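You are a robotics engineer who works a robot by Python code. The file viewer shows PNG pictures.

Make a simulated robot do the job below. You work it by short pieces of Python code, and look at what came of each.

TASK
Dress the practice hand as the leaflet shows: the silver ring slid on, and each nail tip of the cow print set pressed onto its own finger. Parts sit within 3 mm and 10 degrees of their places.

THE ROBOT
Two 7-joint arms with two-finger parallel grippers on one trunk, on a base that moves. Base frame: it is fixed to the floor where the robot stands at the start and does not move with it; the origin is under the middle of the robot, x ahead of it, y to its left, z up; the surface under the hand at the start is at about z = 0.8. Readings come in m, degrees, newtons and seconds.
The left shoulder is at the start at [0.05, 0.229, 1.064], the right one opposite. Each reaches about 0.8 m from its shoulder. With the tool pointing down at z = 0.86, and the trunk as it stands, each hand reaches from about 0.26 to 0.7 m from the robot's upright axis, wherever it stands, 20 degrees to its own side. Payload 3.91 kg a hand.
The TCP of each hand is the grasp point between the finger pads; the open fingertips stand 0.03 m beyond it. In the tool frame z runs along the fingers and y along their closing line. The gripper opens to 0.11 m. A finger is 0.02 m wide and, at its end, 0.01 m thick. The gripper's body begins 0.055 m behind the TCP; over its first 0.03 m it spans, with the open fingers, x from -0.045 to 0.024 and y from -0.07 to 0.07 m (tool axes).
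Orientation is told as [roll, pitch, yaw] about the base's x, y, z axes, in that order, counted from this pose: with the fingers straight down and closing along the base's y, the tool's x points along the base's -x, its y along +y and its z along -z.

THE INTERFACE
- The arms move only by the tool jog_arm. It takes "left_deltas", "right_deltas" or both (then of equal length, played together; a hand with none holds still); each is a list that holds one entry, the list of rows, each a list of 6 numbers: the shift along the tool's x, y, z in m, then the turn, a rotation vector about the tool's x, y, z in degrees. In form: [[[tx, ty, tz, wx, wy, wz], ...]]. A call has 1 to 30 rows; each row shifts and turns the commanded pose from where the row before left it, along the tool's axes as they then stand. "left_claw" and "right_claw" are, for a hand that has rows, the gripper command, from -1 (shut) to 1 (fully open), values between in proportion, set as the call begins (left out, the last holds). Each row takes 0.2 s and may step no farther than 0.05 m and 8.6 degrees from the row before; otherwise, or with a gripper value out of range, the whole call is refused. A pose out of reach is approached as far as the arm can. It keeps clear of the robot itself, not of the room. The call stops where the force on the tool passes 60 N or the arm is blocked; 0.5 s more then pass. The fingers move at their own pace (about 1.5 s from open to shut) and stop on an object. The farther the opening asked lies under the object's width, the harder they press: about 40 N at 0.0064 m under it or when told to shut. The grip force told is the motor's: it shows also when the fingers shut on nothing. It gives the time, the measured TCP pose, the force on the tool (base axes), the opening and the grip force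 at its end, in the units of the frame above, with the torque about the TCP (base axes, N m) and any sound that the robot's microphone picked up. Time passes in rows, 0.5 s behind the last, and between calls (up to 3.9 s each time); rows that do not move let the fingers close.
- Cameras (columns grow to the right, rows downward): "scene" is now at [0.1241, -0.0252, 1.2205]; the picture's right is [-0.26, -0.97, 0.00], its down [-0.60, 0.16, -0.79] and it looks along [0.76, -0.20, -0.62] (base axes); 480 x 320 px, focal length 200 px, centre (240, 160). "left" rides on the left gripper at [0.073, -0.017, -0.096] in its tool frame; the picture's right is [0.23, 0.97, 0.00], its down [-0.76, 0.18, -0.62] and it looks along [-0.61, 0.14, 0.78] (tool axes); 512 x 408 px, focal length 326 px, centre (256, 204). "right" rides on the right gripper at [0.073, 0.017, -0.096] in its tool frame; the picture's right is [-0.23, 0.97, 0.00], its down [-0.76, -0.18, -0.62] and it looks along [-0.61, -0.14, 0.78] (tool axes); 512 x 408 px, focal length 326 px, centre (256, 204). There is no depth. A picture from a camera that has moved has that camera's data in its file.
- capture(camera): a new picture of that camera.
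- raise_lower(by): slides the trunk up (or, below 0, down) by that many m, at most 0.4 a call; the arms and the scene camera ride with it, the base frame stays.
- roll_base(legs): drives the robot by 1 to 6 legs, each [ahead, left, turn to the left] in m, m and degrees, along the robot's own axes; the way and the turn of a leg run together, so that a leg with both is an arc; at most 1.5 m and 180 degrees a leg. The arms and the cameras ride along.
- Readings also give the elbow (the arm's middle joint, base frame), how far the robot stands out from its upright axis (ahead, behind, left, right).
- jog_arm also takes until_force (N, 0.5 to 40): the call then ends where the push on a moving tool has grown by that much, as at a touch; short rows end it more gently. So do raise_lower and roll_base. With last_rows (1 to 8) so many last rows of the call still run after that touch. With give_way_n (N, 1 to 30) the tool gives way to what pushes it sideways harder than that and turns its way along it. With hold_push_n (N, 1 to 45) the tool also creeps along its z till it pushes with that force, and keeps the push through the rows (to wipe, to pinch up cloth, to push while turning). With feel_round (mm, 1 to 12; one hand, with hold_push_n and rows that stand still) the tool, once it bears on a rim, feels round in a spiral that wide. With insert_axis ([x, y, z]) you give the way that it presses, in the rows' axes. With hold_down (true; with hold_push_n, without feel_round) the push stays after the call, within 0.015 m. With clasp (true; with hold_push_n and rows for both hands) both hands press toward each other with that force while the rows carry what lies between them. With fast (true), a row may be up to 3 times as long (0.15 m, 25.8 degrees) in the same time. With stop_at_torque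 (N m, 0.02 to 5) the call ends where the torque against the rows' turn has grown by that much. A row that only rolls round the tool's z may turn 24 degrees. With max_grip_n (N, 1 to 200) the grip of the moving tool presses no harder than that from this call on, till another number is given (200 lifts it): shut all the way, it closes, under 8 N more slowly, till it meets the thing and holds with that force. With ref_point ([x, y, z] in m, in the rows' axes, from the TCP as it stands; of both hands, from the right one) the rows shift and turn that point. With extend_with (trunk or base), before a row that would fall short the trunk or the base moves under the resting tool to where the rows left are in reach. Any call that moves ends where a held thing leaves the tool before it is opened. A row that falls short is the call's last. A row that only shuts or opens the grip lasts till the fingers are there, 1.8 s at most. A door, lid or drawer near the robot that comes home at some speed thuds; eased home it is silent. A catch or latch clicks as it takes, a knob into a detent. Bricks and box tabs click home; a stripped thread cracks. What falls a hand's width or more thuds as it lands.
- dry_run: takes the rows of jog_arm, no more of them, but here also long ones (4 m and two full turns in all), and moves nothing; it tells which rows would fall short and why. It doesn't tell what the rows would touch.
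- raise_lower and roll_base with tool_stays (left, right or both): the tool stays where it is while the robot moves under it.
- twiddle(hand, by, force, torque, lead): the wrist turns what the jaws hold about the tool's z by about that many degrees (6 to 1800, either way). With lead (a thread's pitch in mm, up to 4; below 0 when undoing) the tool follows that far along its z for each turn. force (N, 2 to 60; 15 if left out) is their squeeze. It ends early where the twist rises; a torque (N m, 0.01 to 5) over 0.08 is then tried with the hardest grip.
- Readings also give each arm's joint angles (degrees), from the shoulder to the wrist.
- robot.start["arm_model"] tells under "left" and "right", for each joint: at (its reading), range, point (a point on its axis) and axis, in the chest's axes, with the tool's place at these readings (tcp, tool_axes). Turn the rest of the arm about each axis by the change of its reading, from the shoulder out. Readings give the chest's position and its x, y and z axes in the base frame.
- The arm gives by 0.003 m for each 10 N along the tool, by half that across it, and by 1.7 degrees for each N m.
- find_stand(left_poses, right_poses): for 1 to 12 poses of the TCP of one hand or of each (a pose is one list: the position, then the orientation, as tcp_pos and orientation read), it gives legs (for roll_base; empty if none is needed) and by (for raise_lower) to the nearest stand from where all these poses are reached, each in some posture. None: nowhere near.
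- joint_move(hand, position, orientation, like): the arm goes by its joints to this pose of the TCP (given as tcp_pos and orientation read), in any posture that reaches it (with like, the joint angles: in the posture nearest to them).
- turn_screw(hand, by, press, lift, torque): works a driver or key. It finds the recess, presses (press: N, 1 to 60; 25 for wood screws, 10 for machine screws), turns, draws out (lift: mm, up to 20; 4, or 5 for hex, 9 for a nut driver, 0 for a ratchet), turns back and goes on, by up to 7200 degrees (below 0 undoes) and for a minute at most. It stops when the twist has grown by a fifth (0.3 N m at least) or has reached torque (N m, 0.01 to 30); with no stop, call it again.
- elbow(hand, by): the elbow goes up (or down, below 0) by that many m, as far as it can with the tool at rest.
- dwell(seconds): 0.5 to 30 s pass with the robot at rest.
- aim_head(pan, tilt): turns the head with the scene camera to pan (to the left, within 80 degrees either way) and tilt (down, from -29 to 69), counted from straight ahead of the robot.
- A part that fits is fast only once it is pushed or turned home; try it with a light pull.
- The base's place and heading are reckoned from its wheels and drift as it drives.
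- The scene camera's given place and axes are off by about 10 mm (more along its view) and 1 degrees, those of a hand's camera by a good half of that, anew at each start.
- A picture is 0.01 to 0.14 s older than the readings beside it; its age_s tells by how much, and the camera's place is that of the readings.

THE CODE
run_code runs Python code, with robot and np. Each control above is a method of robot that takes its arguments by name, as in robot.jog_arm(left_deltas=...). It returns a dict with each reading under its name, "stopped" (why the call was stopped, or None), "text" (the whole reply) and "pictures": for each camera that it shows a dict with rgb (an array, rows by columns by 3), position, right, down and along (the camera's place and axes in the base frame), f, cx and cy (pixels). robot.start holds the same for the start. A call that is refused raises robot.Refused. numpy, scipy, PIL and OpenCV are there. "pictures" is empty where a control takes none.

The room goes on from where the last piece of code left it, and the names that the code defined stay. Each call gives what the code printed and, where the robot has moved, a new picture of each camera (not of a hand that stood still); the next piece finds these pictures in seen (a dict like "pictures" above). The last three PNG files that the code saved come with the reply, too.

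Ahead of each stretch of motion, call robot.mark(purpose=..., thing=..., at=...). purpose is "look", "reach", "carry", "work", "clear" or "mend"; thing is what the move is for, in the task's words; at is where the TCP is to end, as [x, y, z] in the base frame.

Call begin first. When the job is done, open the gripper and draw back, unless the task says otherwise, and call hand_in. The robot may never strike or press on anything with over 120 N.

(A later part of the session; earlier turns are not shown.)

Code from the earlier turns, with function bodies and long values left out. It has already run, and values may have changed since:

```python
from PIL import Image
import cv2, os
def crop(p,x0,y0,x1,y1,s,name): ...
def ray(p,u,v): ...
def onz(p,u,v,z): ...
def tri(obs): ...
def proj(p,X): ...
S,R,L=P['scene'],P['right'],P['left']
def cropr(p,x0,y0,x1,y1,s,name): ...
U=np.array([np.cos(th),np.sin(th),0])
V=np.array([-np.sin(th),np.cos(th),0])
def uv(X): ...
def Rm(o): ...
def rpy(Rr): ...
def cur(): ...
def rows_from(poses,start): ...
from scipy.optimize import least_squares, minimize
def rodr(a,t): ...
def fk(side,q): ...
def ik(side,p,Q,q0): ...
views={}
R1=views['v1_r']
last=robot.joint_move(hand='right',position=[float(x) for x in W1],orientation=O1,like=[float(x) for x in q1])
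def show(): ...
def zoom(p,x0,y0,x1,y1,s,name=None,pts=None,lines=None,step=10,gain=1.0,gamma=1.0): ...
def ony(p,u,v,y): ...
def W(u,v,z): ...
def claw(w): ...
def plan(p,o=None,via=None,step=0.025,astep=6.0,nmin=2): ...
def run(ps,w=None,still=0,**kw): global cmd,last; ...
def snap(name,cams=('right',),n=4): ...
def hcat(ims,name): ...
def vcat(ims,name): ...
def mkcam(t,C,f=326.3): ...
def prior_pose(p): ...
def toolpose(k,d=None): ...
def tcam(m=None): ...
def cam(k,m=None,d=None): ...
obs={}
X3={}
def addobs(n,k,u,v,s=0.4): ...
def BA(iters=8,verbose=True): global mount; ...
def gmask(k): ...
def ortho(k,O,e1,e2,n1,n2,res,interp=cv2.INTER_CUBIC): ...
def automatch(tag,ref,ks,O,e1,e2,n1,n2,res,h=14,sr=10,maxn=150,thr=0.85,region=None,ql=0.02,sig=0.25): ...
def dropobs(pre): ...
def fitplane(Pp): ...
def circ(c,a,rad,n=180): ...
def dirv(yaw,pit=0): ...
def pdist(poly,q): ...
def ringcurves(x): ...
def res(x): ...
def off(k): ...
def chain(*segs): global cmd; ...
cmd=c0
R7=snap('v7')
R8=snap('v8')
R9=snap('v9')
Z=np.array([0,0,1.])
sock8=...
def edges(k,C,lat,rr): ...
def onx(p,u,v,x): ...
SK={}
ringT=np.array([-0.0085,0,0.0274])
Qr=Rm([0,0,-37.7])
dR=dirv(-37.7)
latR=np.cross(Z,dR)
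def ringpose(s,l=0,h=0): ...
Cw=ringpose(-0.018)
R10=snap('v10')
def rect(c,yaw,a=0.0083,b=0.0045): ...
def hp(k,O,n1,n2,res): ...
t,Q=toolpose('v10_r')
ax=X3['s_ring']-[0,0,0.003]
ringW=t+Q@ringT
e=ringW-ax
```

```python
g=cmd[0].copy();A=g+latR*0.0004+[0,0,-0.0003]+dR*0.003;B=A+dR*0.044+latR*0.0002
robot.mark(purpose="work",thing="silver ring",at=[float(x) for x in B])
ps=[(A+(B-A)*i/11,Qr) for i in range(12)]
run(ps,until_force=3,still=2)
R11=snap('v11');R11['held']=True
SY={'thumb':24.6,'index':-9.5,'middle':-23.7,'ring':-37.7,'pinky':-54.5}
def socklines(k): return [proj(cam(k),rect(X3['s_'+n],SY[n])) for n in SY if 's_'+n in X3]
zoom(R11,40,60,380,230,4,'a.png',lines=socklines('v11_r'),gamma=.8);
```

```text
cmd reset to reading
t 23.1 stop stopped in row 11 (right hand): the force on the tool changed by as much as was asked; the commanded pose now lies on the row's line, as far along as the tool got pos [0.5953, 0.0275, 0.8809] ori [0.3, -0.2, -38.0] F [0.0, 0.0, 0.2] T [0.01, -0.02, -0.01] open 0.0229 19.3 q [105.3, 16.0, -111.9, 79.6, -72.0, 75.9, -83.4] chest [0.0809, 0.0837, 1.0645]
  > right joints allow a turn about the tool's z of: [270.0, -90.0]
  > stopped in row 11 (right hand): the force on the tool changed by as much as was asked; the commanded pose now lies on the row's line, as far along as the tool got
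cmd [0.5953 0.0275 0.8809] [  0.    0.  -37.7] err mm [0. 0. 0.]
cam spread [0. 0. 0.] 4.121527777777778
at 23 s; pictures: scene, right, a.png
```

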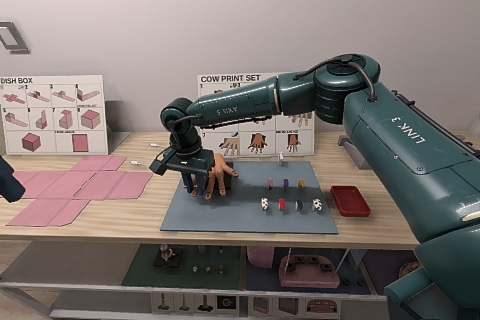

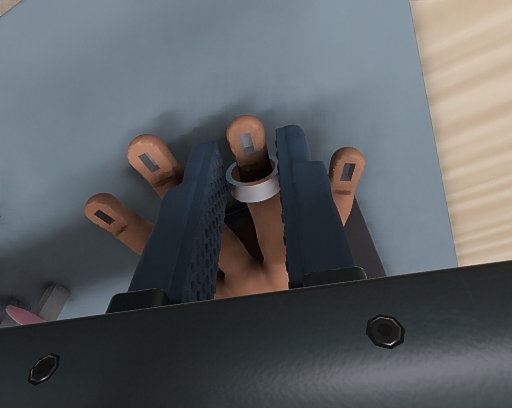

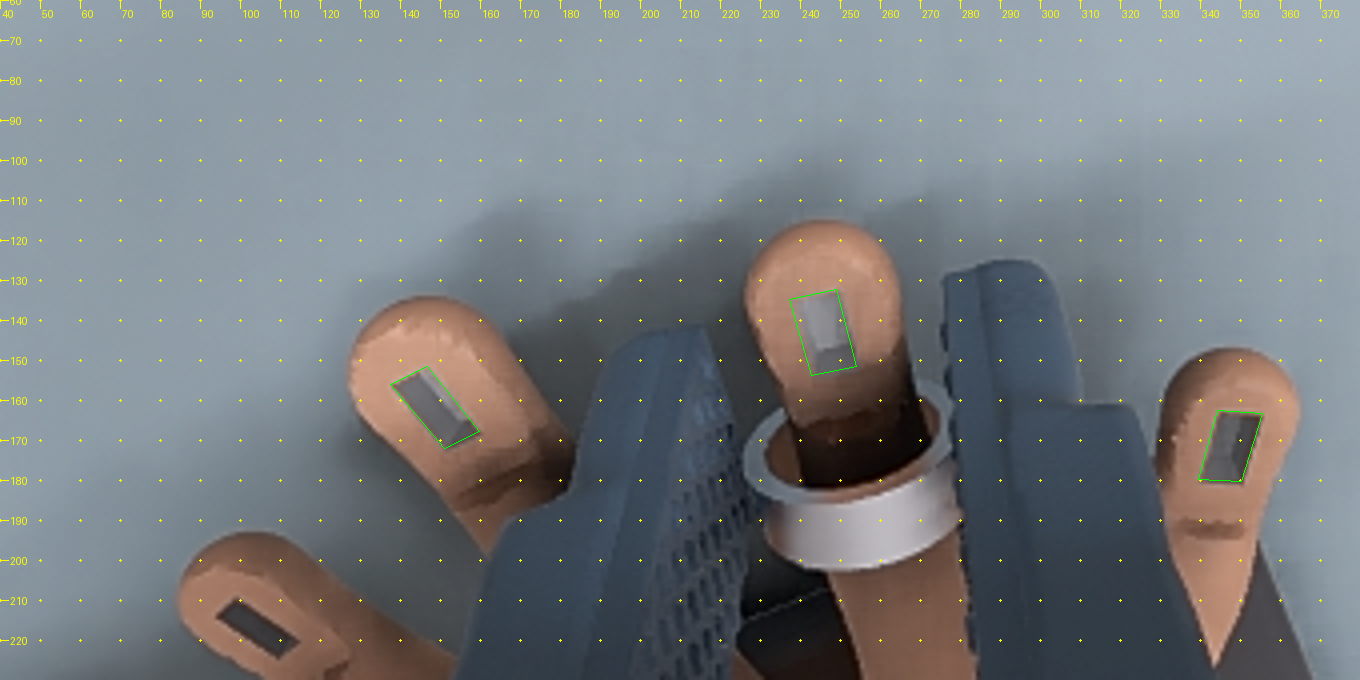

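```python
R11['touch']=True;R11.pop('pp',None)
from scipy.special import erf
def fitsock(k,C,yaw,res=0.0001,ret=False):
    d=dirv(yaw);l=np.cross(Z,d);out=None
    for it in range(3):
        n1,n2=76,116;O=C-l*res*(n1-1)/2-d*res*(n2-1)/2
        a,m=ortho(k,O,l,d,n1,n2,res);a=a.astype(float);f=a[...,0]-a[...,2]*0.98
        if m.min()==0 and it==0 and (m>0).mean()<0.9: return None
        X,Y=np.meshgrid((np.arange(n1)-(n1-1)/2)*res*1000,(np.arange(n2)-(n2-1)/2)*res*1000)
        def model(x):
            t=np.radians(x[2]);xx=(X-x[0])*np.cos(t)-(Y-x[1])*np.sin(t);yy=(X-x[0])*np.sin(t)+(Y-x[1])*np.cos(t)
            b=(erf((x[3]/2-xx)/x[5])+erf((x[3]/2+xx)/x[5]))*(erf((x[4]/2-yy)/x[5])+erf((x[4]/2+yy)/x[5]))/4
            return ((1-b)*(x[6]+x[7]*X+x[8]*Y)+b*x[9]-f)[::2,::2].ravel()
        r=least_squares(model,[0,0,0,4.5,8.3,0.6,np.percentile(f,75),0,0,0]);x=r.x
        C=C+(l*x[0]+d*x[1])/1000
    return C,yaw+x[2],x[3],x[4],np.std(r.fun)/x[6]
def addsocks(k,names):
    for n in names:
        o=fitsock(k,X3['s_'+n],SY[n])
        if o is None: print(k,n,'hidden');continue
        print(k,n,'d(mm)',np.round(uv(o[0]-X3['s_'+n])*1000,2),np.round(o[1:],2));addobs('s_'+n,k,*proj(cam(k),o[0]),.15)
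X3['s_index']=onz(cam('v11_r'),104.3,217,0.856)
addsocks('v11_r',['index','middle','ring','pinky']);addsocks('v8_r',['middle','ring','pinky','thumb']);addsocks('v7_r',['thumb']);addsocks('v1_r',['middle','ring','thumb'])
BA()
def socks():
    for n in SY: print(n,uv(X3['s_'+n]),{k[:-2]:tuple(np.round(proj(cam(k),X3['s_'+n])-o[:2],1).tolist()) for k,o in obs['s_'+n].items()})
socks()
def ringrel(k):
    t,Q=toolpose(k);ax=X3['s_ring']-[0,0,0.003];e=t+Q@ringT-ax;print('ring rel. axis s,l,h',e@dR*1000,e@latR*1000,e[2]*1000,rpy(Q));return np.array([e@dR,e@latR,e[2]])
ringrel('v10_r');ringrel('v11_r')
def ringlines():
    a=np.array([-1.,0,0]);return [proj(tcam(),circ(ringT+a*s,a,r_)) for s,r_ in [(-.004,.01163),(-.004,.00922),(.004,.01163)]]
hcat([zoom(R10,215,110,295,230,8,lines=ringlines(),gamma=.7),zoom(R11,215,110,295,230,8,lines=ringlines(),gamma=.7)],'a.png');
```

```text
v11_r index d(mm) [ 0.19 -0.03  0.  ] [-11.1    4.18   8.4    0.03]
v11_r middle d(mm) [0.48 0.   0.  ] [-24.62   4.45   8.55   0.03]
v11_r ring hidden
v11_r pinky hidden
v8_r middle d(mm) [ 0.01 -0.07  0.  ] [-23.27   4.33   8.34   0.02]
v8_r ring d(mm) [0.1  0.03 0.  ] [-37.5    4.26   8.2    0.02]
v8_r pinky d(mm) [ 0.07 -0.05  0.  ] [-54.28   4.14   8.24   0.02]
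v8_r thumb d(mm) [0.25 0.09 0.  ] [23.82  4.18  8.29  0.02]
v7_r thumb hidden
v1_r middle d(mm) [ 0.26 -0.01  0.  ] [-22.46   3.91   7.96   0.02]
v1_r ring hidden
v1_r thumb d(mm) [0.38 0.34 0.  ] [19.72  3.05  8.2   0.03]
mount [-7.6211  0.5717  9.1012  0.3424  0.1619 -0.4827  9.5747  0.6774  0.0028]
v0_r 33 med 0.05 [-1.51 -0.37  0.29 -0.01 -0.   -0.09]
v10_r 2 med 0.04 [-0.23 -0.55  0.   -0.01  0.01 -0.01]
v11_r 1 med 0.01 [-0.36  0.11 -0.11  0.    0.   -0.01]
v1_r 84 med 0.04 [-0.3  -0.19 -0.5   0.01  0.05 -0.  ]
v2_r 78 med 0.03 [ 0.14  0.01 -0.04 -0.02 -0.    0.02]
v3_r 51 med 0.03 [-0.27 -0.16  0.09  0.01 -0.03 -0.  ]
v4_r 11 med 0.06 [ 0.15  0.1  -0.13 -0.02  0.01  0.01]
v7_r 5 med 0.03 [ 0.23  0.23  0.06  0.02  0.   -0.02]
v8_r 4 med 0.03 [ 0.23  0.25  0.24 -0.   -0.02  0.02]
v9_r 1 med 0.06 [ 0.33  0.27  0.13  0.01 -0.01  0.01]
thumb [0.6062 0.1642 0.8562] {'v7': (0.0, 0.0), 'v1': (-0.0, -0.0), 'v8': (-0.0, 0.0)}
index [0.5297 0.1933 0.856 ] {'v11': (0.3, 0.4)}
middle [0.5157 0.2295 0.8557] {'v8': (0.0, 0.0), 'v1': (-0.0, -0.1), 'v11': (-0.0, -0.0)}
ring [0.5255 0.2679 0.8562] {'v8': (-0.0, -0.0), 'v1': (-0.0, 0.2), 'v10': (0.0, 0.0)}
pinky [0.5557 0.2986 0.8557] {'v8': (0.0, 0.0), 'v10': (-0.0, -0.0), 'v9': (0.1, 0.0)}
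ring rel. axis s,l,h -17.040415794720264 -0.40684852116206993 0.5842607750655704 [  0.1786  -0.1745 -38.0057]
ring rel. axis s,l,h 17.017107552918937 -0.3651266354123233 0.24861069854298368 [  0.1834  -0.1791 -38.0333]
at 23 s; pictures: a.png
```

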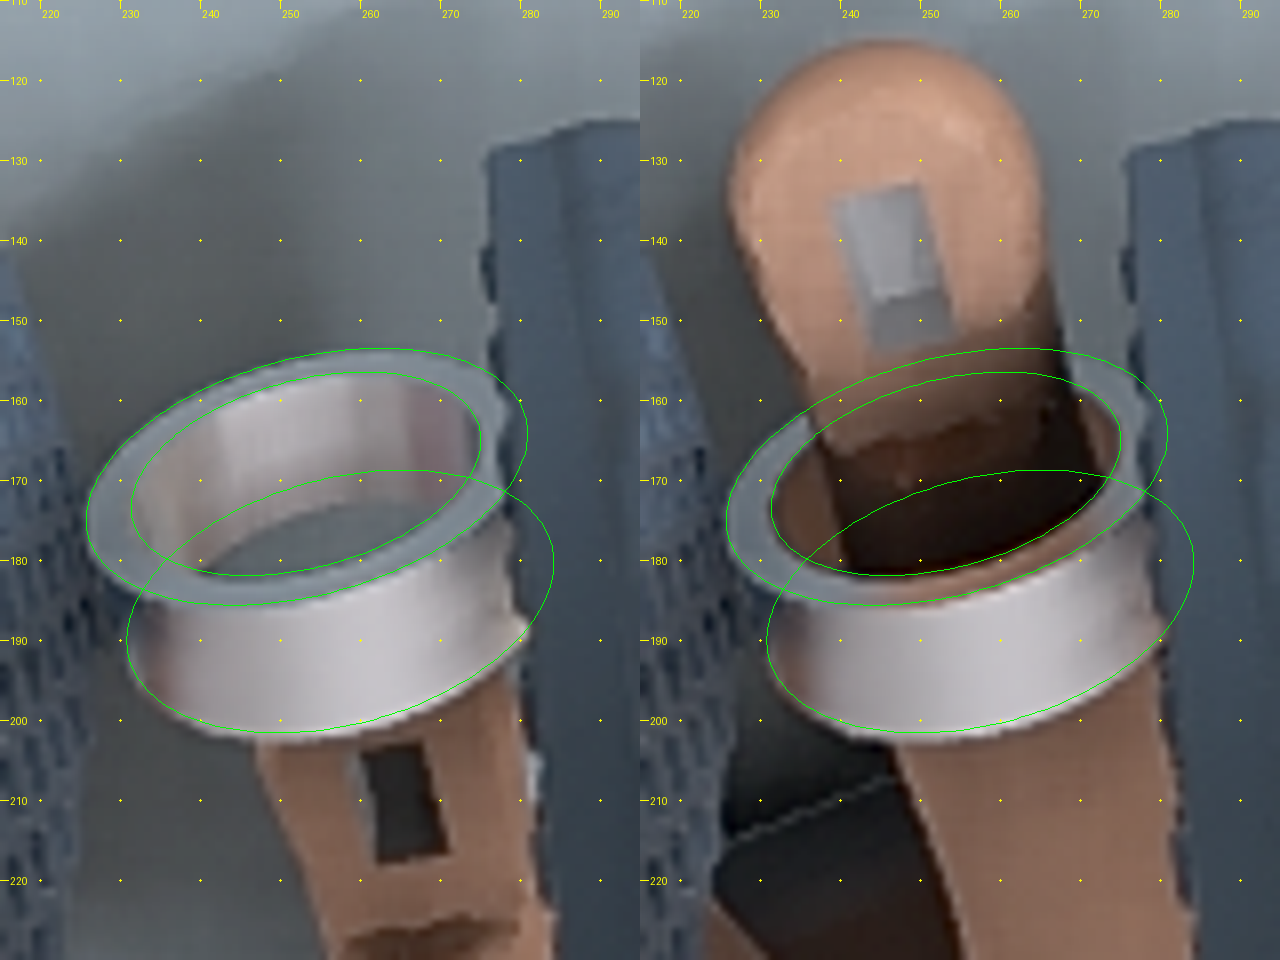

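```python
R11['held']=False;R7['held']=False;R10['held']=False
addsocks('v11_r',['ring']);addsocks('v7_r',['thumb']);BA(verbose=['v11_r']);e=ringrel('v11_r')
cmd=[toolpose('v11_r')[0],Qr]
g=cmd[0].copy();B=g+dR*0.005+latR*0.0005
robot.mark(purpose="work",thing="silver ring",at=[float(x) for x in B])
run([(g+latR*0.0005+dR*0.005*i/3,Qr) for i in (1,2,3)],until_force=9,still=3)
R12=snap('v12');R12['touch']=True
addsocks('v12_r',['index','middle','ring','pinky']);BA(verbose=['v12_r']);e=ringrel('v12_r')
zoom(R12,215,100,295,220,8,'a.png',lines=ringlines(),gamma=.7);
```

```text
v11_r ring d(mm) [0.11 0.28 0.  ] [-38.02   4.43   8.65   0.06]
v7_r thumb hidden
mount [-7.6241  0.5292  9.0937  0.3277  0.1642 -0.4907  9.5747  0.6768 -0.0033]
v11_r 2 med 0.02 [-0.43 -0.13 -0.3  -0.    0.01  0.02]
ring rel. axis s,l,h 17.060431655533407 -0.6703758222418328 0.10761961831473599 [  0.1753  -0.1812 -38.0074]
t 24.5 stop None pos [0.5977, 0.0254, 0.8808] ori [0.2, -0.1, -38.0] F [0.2, 0.3, -0.4] T [0.0, 0.0, 0.01] open 0.0229 19.3 q [105.1, 16.0, -111.9, 78.7, -72.0, 76.1, -84.2] chest [0.0808, 0.0837, 1.0645]
  > left_mean force: [-0.28, 0.14, -0.03]
  > right_mean force: [0.0, 0.09, 0.25]
  > right joints allow a turn about the tool's z of: [270.0, -90.0]
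cmd [0.5995 0.0247 0.8806] [  0.    0.  -37.7] err mm [-1.8141  0.7437  0.162 ]
cam spread [0. 0. 0.] 12.454052096098856
v12_r index d(mm) [-0.65 -0.11  0.  ] [-10.63   4.25   8.4    0.03]
v12_r middle d(mm) [-0.43  0.22  0.  ] [-24.26   4.46   8.57   0.02]
v12_r ring d(mm) [-0.4   0.47  0.  ] [-38.06   4.49   8.52   0.02]
v12_r pinky hidden
mount [-7.6524  0.496   9.0749  0.3169  0.1785 -0.4982  9.5739  0.6766 -0.0131]
v12_r 3 med 0.02 [ 0.25 -0.61 -0.31  0.02 -0.02  0.01]
ring rel. axis s,l,h 21.331714970113538 -0.39064646630111827 0.6004473805818478 [  0.1982  -0.1437 -38.0506]
at 25 s; pictures: scene, right, a.png
```

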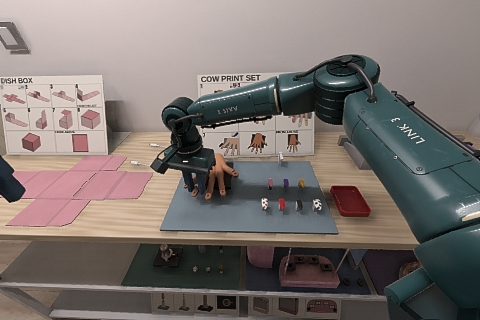

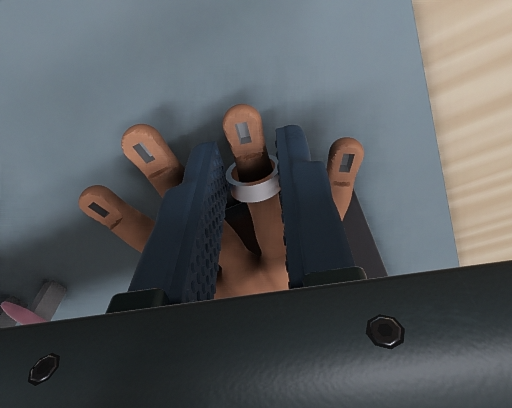

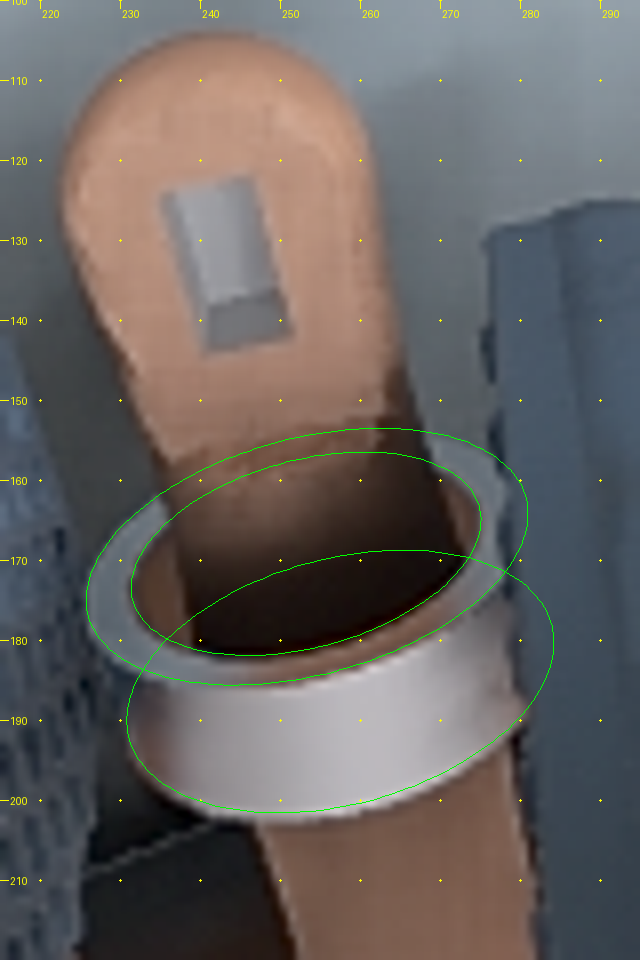

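```python
g=cmd[0].copy();B=g+dR*0.0165+latR*0.0011+[0,0,0.0001]
robot.mark(purpose="work",thing="silver ring",at=[float(x) for x in B])
run([(g+(B-g)*i/6,Qr) for i in range(1,7)],until_force=5,still=2)
R13=snap('v13');R13['touch']=True
addsocks('v13_r',['index','middle','ring','pinky']);BA(verbose=['v13_r']);e=ringrel('v13_r')
zoom(R13,100,50,380,240,5,'a.png',lines=ringlines(),gamma=.7);
```

```text
t 26.3 stop None pos [0.6125, 0.0168, 0.8794] ori [0.2, -0.1, -38.0] F [-0.7, -0.6, -0.3] T [0.0, 0.01, -0.02] open 0.0229 19.4 q [104.3, 16.0, -111.7, 75.2, -71.9, 76.8, -87.4] chest [0.0809, 0.0837, 1.0645]
  > left_mean force: [-0.09, 0.3, 0.42]
  > right_mean force: [-0.07, 0.03, -0.18]
  > right joints allow a turn about the tool's z of: [270.0, -80.0]
cmd [0.6132 0.0154 0.8807] [  0.    0.  -37.7] err mm [-0.7419  1.3636 -1.338 ]
cam spread [0. 0. 0.] 1.4718600005106208
v13_r index d(mm) [0.46 0.9  0.  ] [-11.07   4.25   8.3    0.03]
v13_r middle d(mm) [0.32 0.77 0.  ] [-23.91   4.49   8.42   0.02]
v13_r ring d(mm) [0.27 0.62 0.  ] [-37.52   4.47   8.47   0.02]
v13_r pinky d(mm) [0.02 0.28 0.  ] [-54.01   4.41   8.51   0.02]
mount [-7.6801  0.5534  9.063   0.3374  0.1925 -0.489   9.5729  0.6768  0.0108]
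v13_r 4 med 0.02 [-0.47 -0.16  0.55  0.02 -0.    0.01]
ring rel. axis s,l,h 38.09708107439636 1.5277767416136474 0.3790419934305289 [  0.1738  -0.1357 -37.9955]
at 26 s; pictures: scene, right, a.png
```

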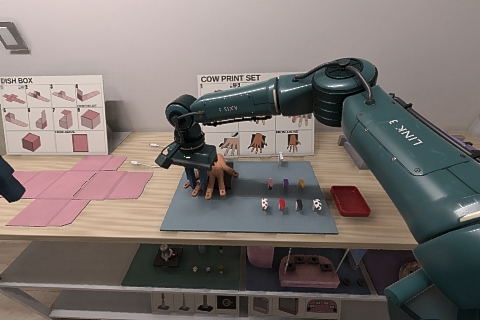

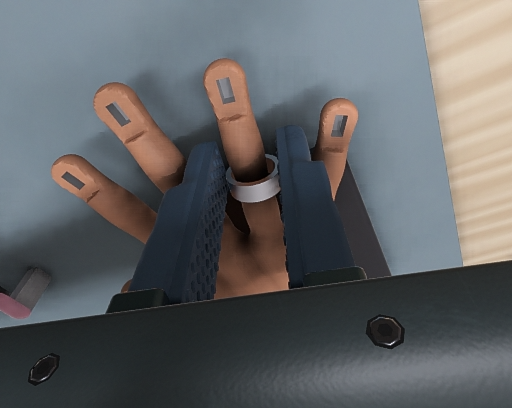

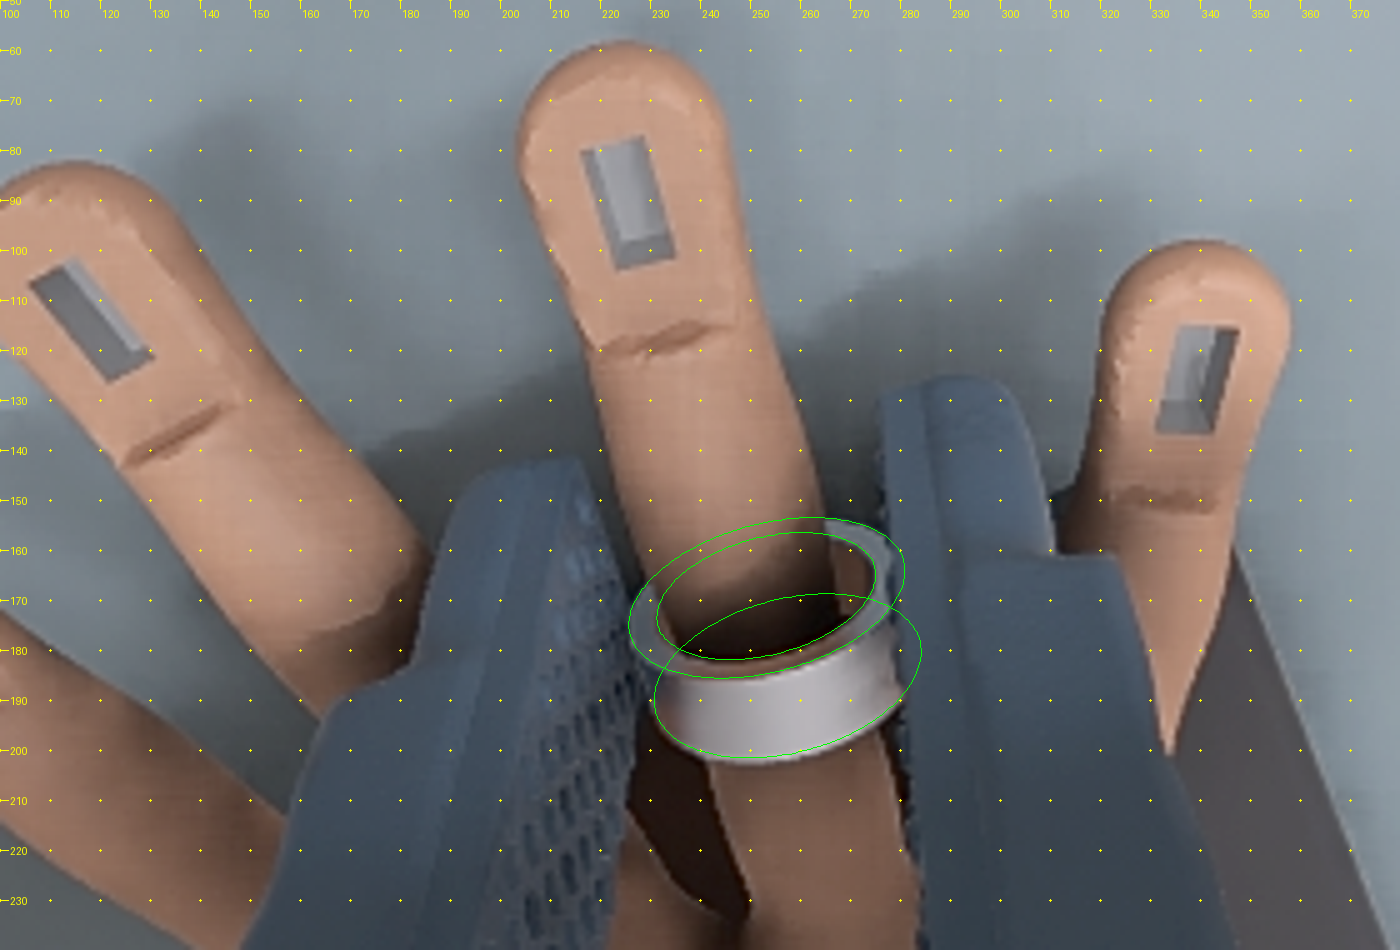

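```python
g=cmd[0].copy();B=g+dR*0.0042-latR*0.0006+[0,0,0.0006]
robot.mark(purpose="work",thing="silver ring",at=[float(x) for x in B])
run([(g+(B-g)*i/3,Qr) for i in range(1,4)],until_force=5,still=2)
R14=snap('v14');R14['touch']=True
SY.update(index=-10.8,middle=-23.9,ring=-37.7,pinky=-54.1,thumb=24.1)
addsocks('v14_r',['index','middle','ring','pinky']);BA(verbose=['v14_r']);e=ringrel('v14_r')
zoom(R14,100,40,380,240,5,'a.png',lines=ringlines(),gamma=.7);
```

```text
cmd reset to reading
t 27.8 stop stopped in row 5 (right hand): the force on the tool changed by as much as was asked; the commanded pose now lies on the row's line, as far along as the tool got pos [0.6131, 0.0149, 0.8805] ori [0.2, 0.4, -38.0] F [-0.8, 0.6, 0.4] T [0.01, 0.0, 0.01] open 0.0229 19.1 q [104.1, 16.1, -111.5, 74.7, -71.6, 77.1, -88.0] chest [0.0809, 0.0838, 1.0645]
  > left_mean force: [-0.31, 0.7, -0.23]
  > right_mean force: [-5.2, 3.37, -2.16]
  > right joints allow a turn about the tool's z of: [270.0, -80.0]
  > stopped in row 5 (right hand): the force on the tool changed by as much as was asked; the commanded pose now lies on the row's line, as far along as the tool got
cmd [0.6131 0.0149 0.8805] [  0.    0.  -37.7] err mm [0. 0. 0.]
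cam spread [0. 0. 0.] 2.0326302721609477
v14_r index d(mm) [-0.91  0.34  0.  ] [-11.1    4.31   8.38   0.03]
v14_r middle d(mm) [-0.8   0.11  0.  ] [-23.98   4.49   8.4    0.02]
v14_r ring d(mm) [-0.86 -0.15  0.  ] [-37.85   4.48   8.43   0.02]
v14_r pinky d(mm) [-1.09 -0.42  0.  ] [-54.06   4.41   8.53   0.03]
mount [-7.7453  0.5643  9.0283  0.3423  0.2243 -0.4895  9.571   0.678   0.0049]
v14_r 4 med 0.01 [ 0.66  0.05  0.67  0.01 -0.01  0.02]
ring rel. axis s,l,h 39.4659093952885 1.015874989335925 0.7146244283582348 [  0.1252   0.2908 -38.0198]
at 28 s; pictures: scene, a.png
```

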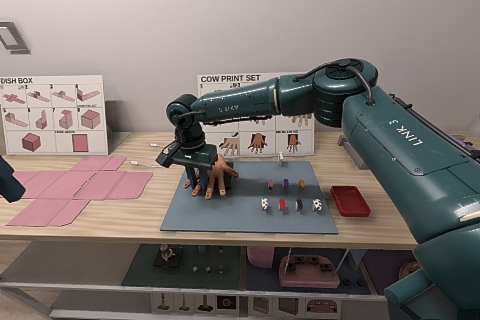

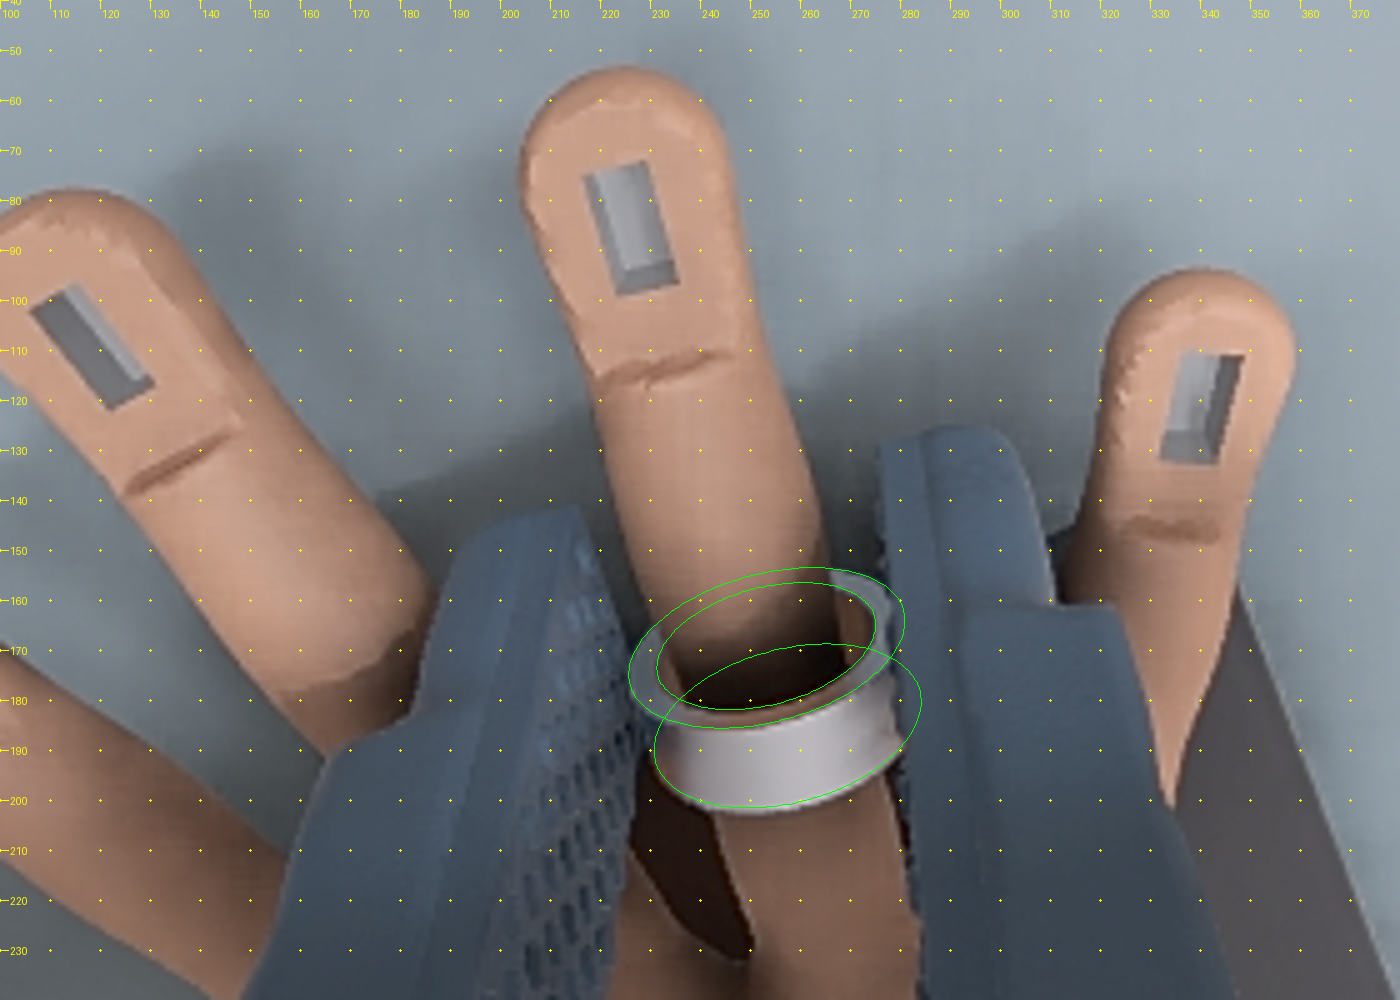

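```python
def mforce():
    for l in last['text'].split('\n'):
        if l.startswith('right_mean force'): return np.array(eval(l.split(':')[1]))
    return np.array(last['right_contact_force'])
def ft(): print('tool F',np.round(cmd[1].T@mforce(),2),'T',np.round(cmd[1].T@np.array(last['right_ft_torque']),3))
cmd=[toolpose('v14_r')[0],Qr]
g=cmd[0].copy();B=g-latR*0.0009+[0,0,-0.0006]
robot.mark(purpose="work",thing="silver ring",at=[float(x) for x in B])
run([(B,Qr)],still=3);ft()
R15=snap('v15');R15['touch']=True
addsocks('v15_r',['index','middle','ring','pinky']);BA(verbose=['v15_r']);e=ringrel('v15_r');e=ringrel('v14_r');socks()
```

```text
t 28.6 stop None pos [0.613, 0.0148, 0.8806] ori [0.2, 0.3, -37.9] F [1.7, 1.6, 0.4] T [0.04, -0.05, 0.04] open 0.0229 19.6 q [104.1, 16.3, -111.5, 75.0, -71.7, 77.0, -88.0] chest [0.0809, 0.0839, 1.0645]
  > left_mean force: [0.16, 0.03, 0.16]
  > right_mean force: [1.23, 2.17, -0.48]
  > right joints allow a turn about the tool's z of: [270.0, -80.0]
cmd [0.6137 0.0142 0.8803] [  0.    0.  -37.7] err mm [-0.732   0.5775  0.28  ]
tool F [0.35 2.47 0.48] T [-0.062 -0.015 -0.04 ]
cam spread [0. 0. 0.] 11.10626499948938
v15_r index d(mm) [-0.3  -0.35  0.  ] [-10.82   4.32   8.42   0.03]
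v15_r middle d(mm) [-0.28 -0.38  0.  ] [-23.82   4.49   8.44   0.02]
v15_r ring d(mm) [-0.31 -0.43  0.  ] [-37.67   4.5    8.47   0.02]
v15_r pinky d(mm) [-0.35 -0.49  0.  ] [-54.24   4.42   8.55   0.03]
mount [-7.7621  0.5738  9.02    0.3459  0.2324 -0.4883  9.5705  0.6786  0.0028]
v15_r 4 med 0.01 [ 0.38  0.29  0.14  0.02 -0.    0.  ]
ring rel. axis s,l,h 39.466393196309795 0.9579518896901408 0.7040881249876785 [  0.253    0.2613 -37.9488]
ring rel. axis s,l,h 39.48573080115639 1.002860361962745 0.6502687202391 [  0.1207   0.2881 -38.0195]
thumb [0.6061 0.1642 0.8561] {'v7': (0.0, 0.0), 'v1': (-0.0, -0.0), 'v8': (-0.0, 0.0)}
index [0.5294 0.1929 0.8557] {'v11': (-0.0, 0.0), 'v12': (0.0, 0.0), 'v13': (-0.0, -0.0), 'v14': (0.0, 0.0), 'v15': (0.0, -0.0)}
middle [0.5155 0.2294 0.8558] {'v8': (-0.0, 0.0), 'v1': (0.0, -0.1), 'v11': (0.0, 0.0), 'v12': (-0.0, -0.0), 'v13': (-0.0, -0.0), 'v14': (-0.0, -0.0), 'v15': (-0.0, 0.0)}
ring [0.5255 0.268  0.8558] {'v8': (0.0, -0.0), 'v1': (-0.2, 0.3), 'v10': (0.1, -0.1), 'v11': (-0.0, -0.0), 'v12': (-0.0, 0.0), 'v13': (-0.0, 0.0), 'v14': (-0.0, 0.0), 'v15': (0.0, 0.0)}
pinky [0.5555 0.2986 0.8556] {'v8': (-0.0, -0.0), 'v10': (-0.2, 0.1), 'v9': (0.1, -0.0), 'v13': (0.0, -0.0), 'v14': (0.0, 0.0), 'v15': (0.0, -0.0)}
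at 29 s; pictures: scene
```

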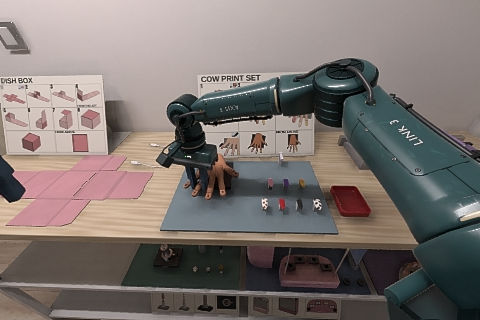

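```python
g=cmd[0].copy();A=g+latR*0.0008;B=A-dR*0.0055
robot.mark(purpose="work",thing="silver ring (light pull)",at=[float(x) for x in B])
run([(A+(B-A)*i/4,Qr) for i in range(1,5)],until_force=6,still=2);ft()
R16=snap('v16');R16['touch']=True
addsocks('v16_r',['index','middle','ring','pinky']);BA(verbose=['v16_r']);e=ringrel('v16_r')
zoom(R16,100,40,380,240,5,'a.png',lines=ringlines(),gamma=.7);
```

```text
t 30.0 stop None pos [0.6095, 0.0184, 0.8798] ori [0.2, 0.3, -38.0] F [-0.3, -0.1, 0.4] T [-0.03, 0.01, -0.02] open 0.0229 19.6 q [104.2, 16.1, -111.5, 75.8, -71.8, 76.9, -87.0] chest [0.0808, 0.0837, 1.0644]
  > left_mean force: [0.06, -0.16, 0.17]
  > right_mean force: [0.48, -0.03, 0.1]
  > right joints allow a turn about the tool's z of: [270.0, -80.0]
cmd [0.6099 0.0182 0.8803] [  0.    0.  -37.7] err mm [-0.3695  0.1812 -0.52  ]
tool F [-0.4   0.27 -0.1 ] T [ 0.03 -0.01  0.02]
cam spread [0. 0. 0.] 3.386782577614379
v16_r index d(mm) [0.09 0.7  0.  ] [-11.08   4.28   8.49   0.03]
v16_r middle d(mm) [0.11 0.63 0.  ] [-23.91   4.49   8.44   0.02]
v16_r ring d(mm) [0.07 0.56 0.  ] [-38.02   4.49   8.5    0.02]
v16_r pinky hidden
mount [-7.7619  0.5679  9.0201  0.3438  0.2323 -0.4892  9.5704  0.6781  0.0043]
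v16_r 3 med 0.01 [-0.3  -0.37  0.18 -0.    0.   -0.01]
ring rel. axis s,l,h 34.18052773484968 0.9916840338854966 -0.14373275488177573 [  0.1599   0.2613 -38.0104]
at 30 s; pictures: scene, right, a.png
```

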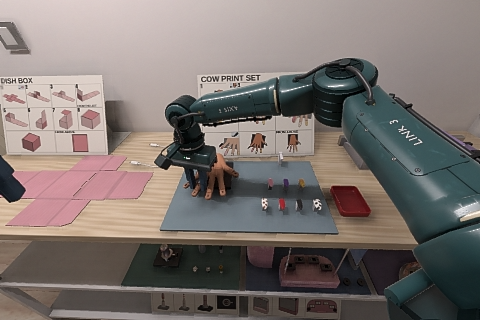

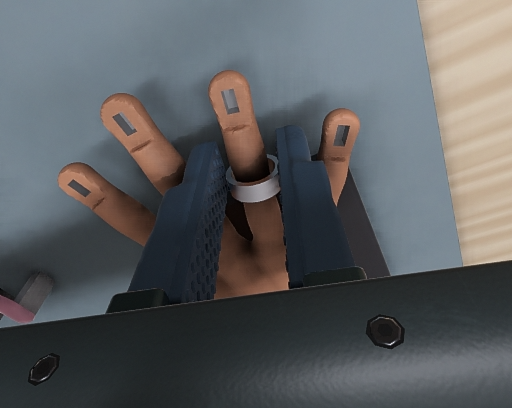

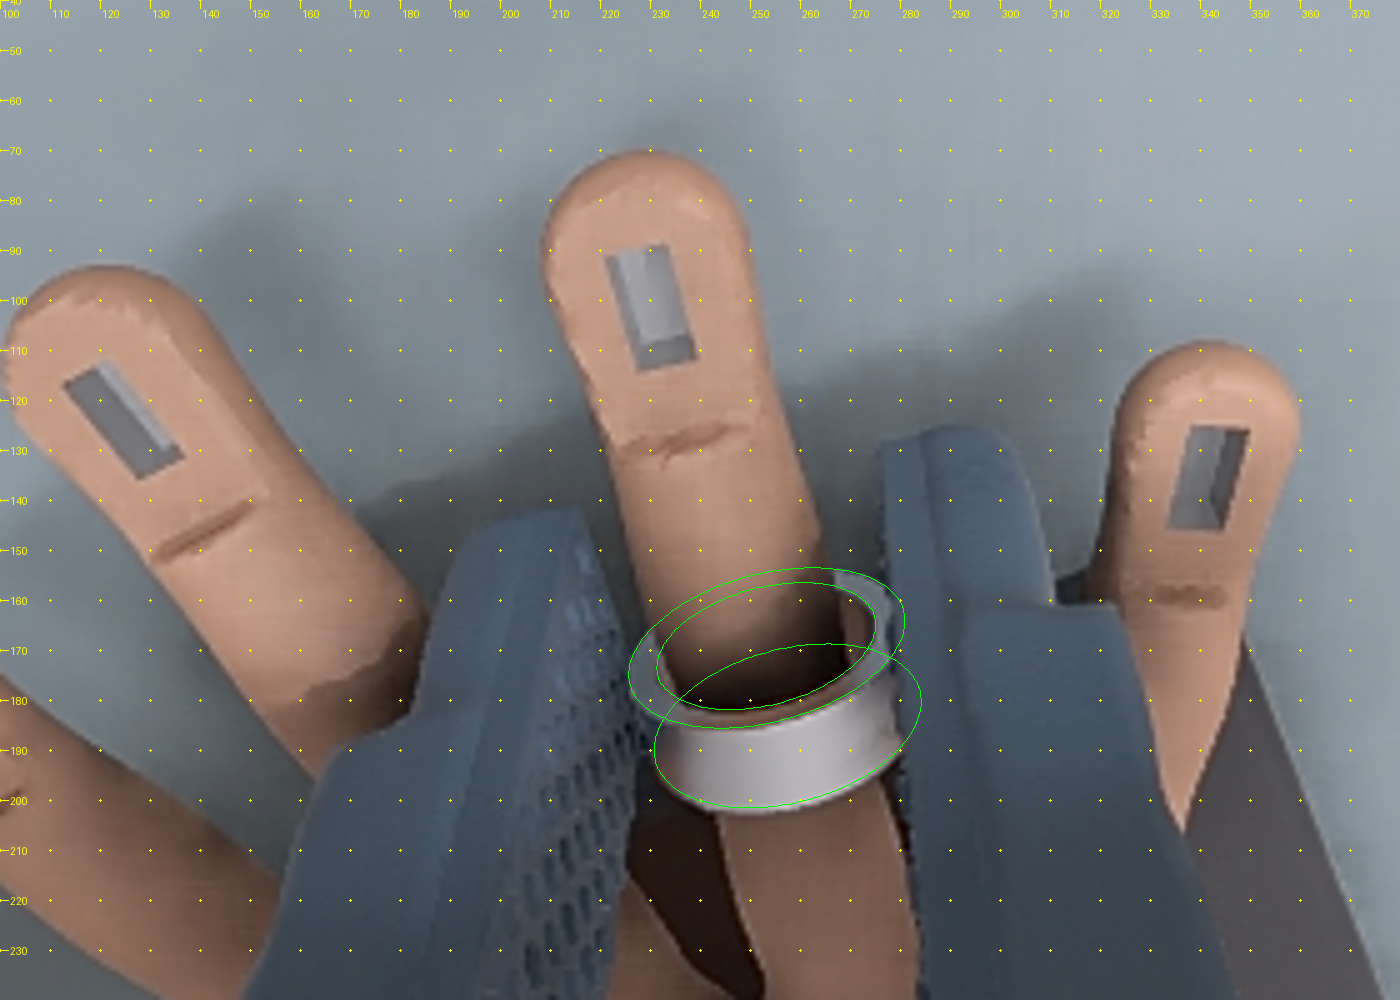

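```python
g=cmd[0].copy();B=g-dR*0.008-latR*0.001
robot.mark(purpose="work",thing="silver ring",at=[float(x) for x in B])
run([(g,Qr),(g-dR*0.002,Qr),(g-dR*0.0055-latR*0.0004,Qr),(B,Qr)],w=0.026);ft()
R17=snap('v17');R17['touch']=True
addsocks('v17_r',['index','middle','ring','pinky']);BA(verbose=['v17_r']);e=ringrel('v17_r')
def ringW(k,s,l=0,h=-0.0017):
    C=X3['s_ring']-[0,0,0.003]+dR*s+latR*l+Z*h;return [proj(cam(k),circ(C+dR*a,dR,r_)) for a,r_ in [(-.004,.01163),(-.004,.00922),(.004,.01163)]]
zoom(R17,200,130,320,240,8,'a.png',lines=ringW('v17_r',0.0342),gamma=.7);
```

```text
t 31.3 stop None pos [0.6028, 0.0228, 0.8812] ori [0.3, 0.2, -38.0] F [-0.1, 1.2, 0.1] T [0.0, 0.01, -0.02] open 0.0254 0.1 q [104.6, 16.3, -111.4, 77.7, -72.0, 76.6, -85.4] chest [0.0808, 0.0837, 1.0645]
  > right joints allow a turn about the tool's z of: [270.0, -80.0]
cmd [0.6029 0.0223 0.8803] [  0.    0.  -37.7] err mm [-0.1282  0.4802  0.88  ]
tool F [ 0.81  0.89 -0.1 ] T [0.006 0.008 0.02 ]
cam spread [0. 0. 0.] 7.710110932393791
v17_r index d(mm) [0.41 0.31 0.  ] [-10.61   4.28   8.4    0.03]
v17_r middle d(mm) [0.45 0.15 0.  ] [-23.91   4.51   8.43   0.02]
v17_r ring d(mm) [0.44 0.03 0.  ] [-37.81   4.5    8.5    0.02]
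v17_r pinky hidden
mount [-7.7473  0.578   9.0295  0.3469  0.2249 -0.4865  9.5708  0.6778  0.0097]
v17_r 3 med 0.02 [-0.43  0.24  0.27 -0.03  0.02 -0.01]
ring rel. axis s,l,h 26.09230061994871 -0.49971078560659765 0.9941549542176187 [  0.2257   0.2096 -38.0199]
at 31 s; pictures: scene, right, a.png
```

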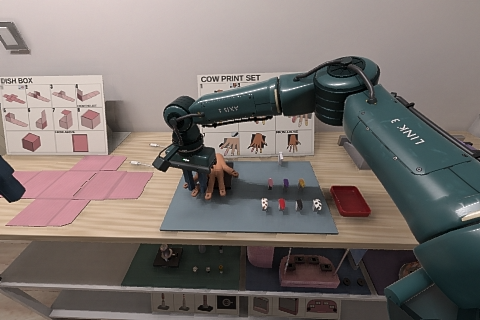

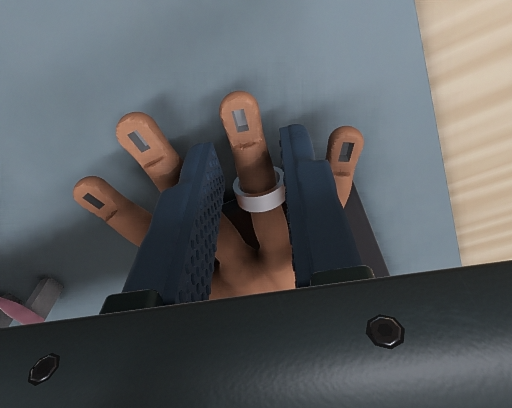

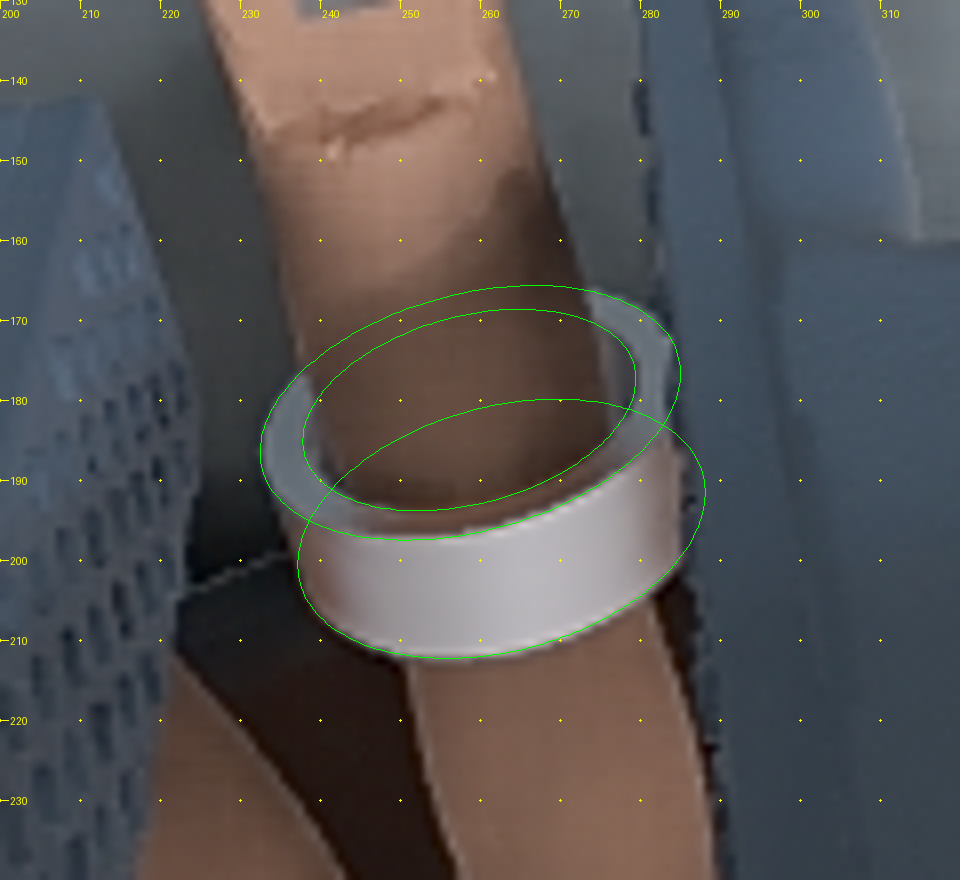

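```python
g=cmd[0].copy();A=g+latR*0.0005+[0,0,-0.0005];B=A+dR*0.0107
robot.mark(purpose="work",thing="silver ring",at=[float(x) for x in B])
run([(A+(B-A)*i/6,Qr) for i in range(0,7)],w=0.018,until_force=6,still=2);ft()
R18=snap('v18');R18['touch']=True
addsocks('v18_r',['index','middle','ring','pinky']);BA(verbose=['v18_r']);e=ringrel('v18_r')
zoom(R18,200,130,320,240,8,'a.png',lines=ringW('v18_r',0.042),gamma=.7);
```

```text
t 33.5 stop None pos [0.611, 0.0154, 0.8802] ori [0.2, 0.3, -38.0] F [0.0, -0.4, 0.6] T [-0.01, -0.01, 0.0] open 0.0181 0.1 q [104.0, 16.4, -111.4, 75.7, -72.0, 76.9, -87.3] chest [0.0808, 0.0837, 1.0644]
  > left_mean force: [0.8, 0.07, 0.13]
  > right_mean force: [-0.74, 0.05, 0.3]
  > right joints allow a turn about the tool's z of: [270.0, -80.0]
cmd [0.6117 0.0162 0.8798] [  0.    0.  -37.7] err mm [-0.7001 -0.7721  0.38  ]
tool F [ 0.62 -0.41 -0.3 ] T [ 0.002 -0.014  0.   ]
cam spread [0. 0. 0.] 0.8893963184232027
v18_r index d(mm) [ 0.83 -0.53  0.  ] [-10.87   4.32   8.49   0.03]
v18_r middle d(mm) [ 0.74 -0.4   0.  ] [-23.6    4.53   8.51   0.02]
v18_r ring d(mm) [ 0.76 -0.24  0.  ] [-37.51   4.53   8.54   0.02]
v18_r pinky d(mm) [ 0.92 -0.13  0.  ] [-54.05   4.42   8.58   0.02]
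mount [-7.7131  0.5862  9.0484  0.349   0.2082 -0.4836  9.5718  0.6775  0.016 ]
v18_r 4 med 0.04 [-0.49  0.36 -0.4   0.    0.02 -0.01]
ring rel. axis s,l,h 36.570598587048664 -0.1221089423344673 -0.7477943526585928 [  0.1443   0.2645 -38.0219]
at 34 s; pictures: scene, right, a.png
```

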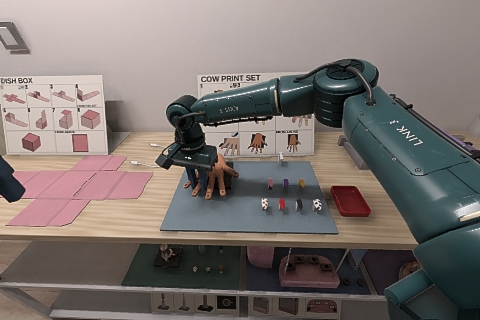

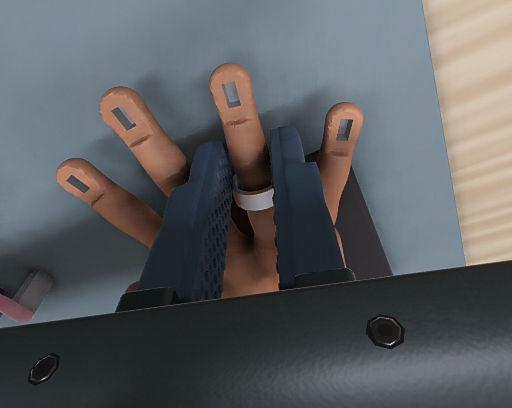

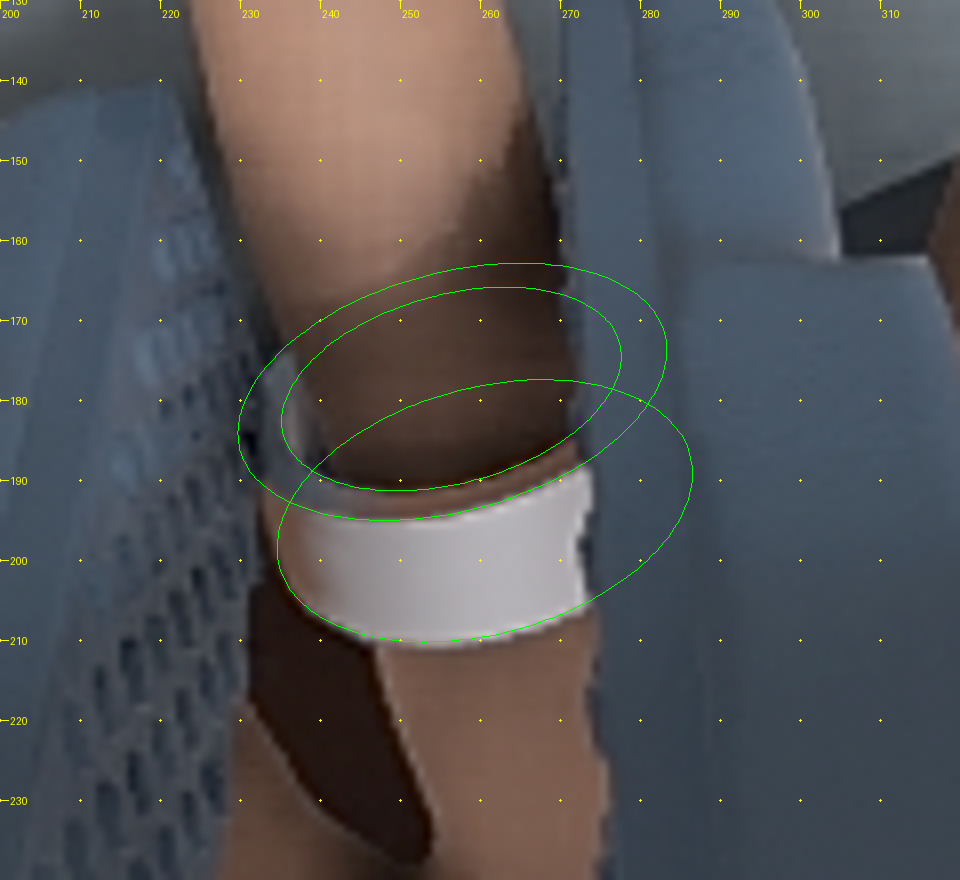

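```python
hcat([zoom(R8,70,105,145,175,10,step=5,gamma=.8),zoom(R9,0,205,75,275,10,step=5,gamma=.8)],'a.png')
hcat([zoom(R7,145,100,200,160,12,step=5,gamma=.8),zoom(R11,0,275,75,335,12,step=5,gamma=.8)],'b.png')
hcat([zoom(R,240,62,290,118,14,step=5,gamma=.8),zoom(R1,125,0,175,56,14,step=5,gamma=.8)],'c.png');
```

```text
at 34 s; pictures: a.png, b.png, c.png
```

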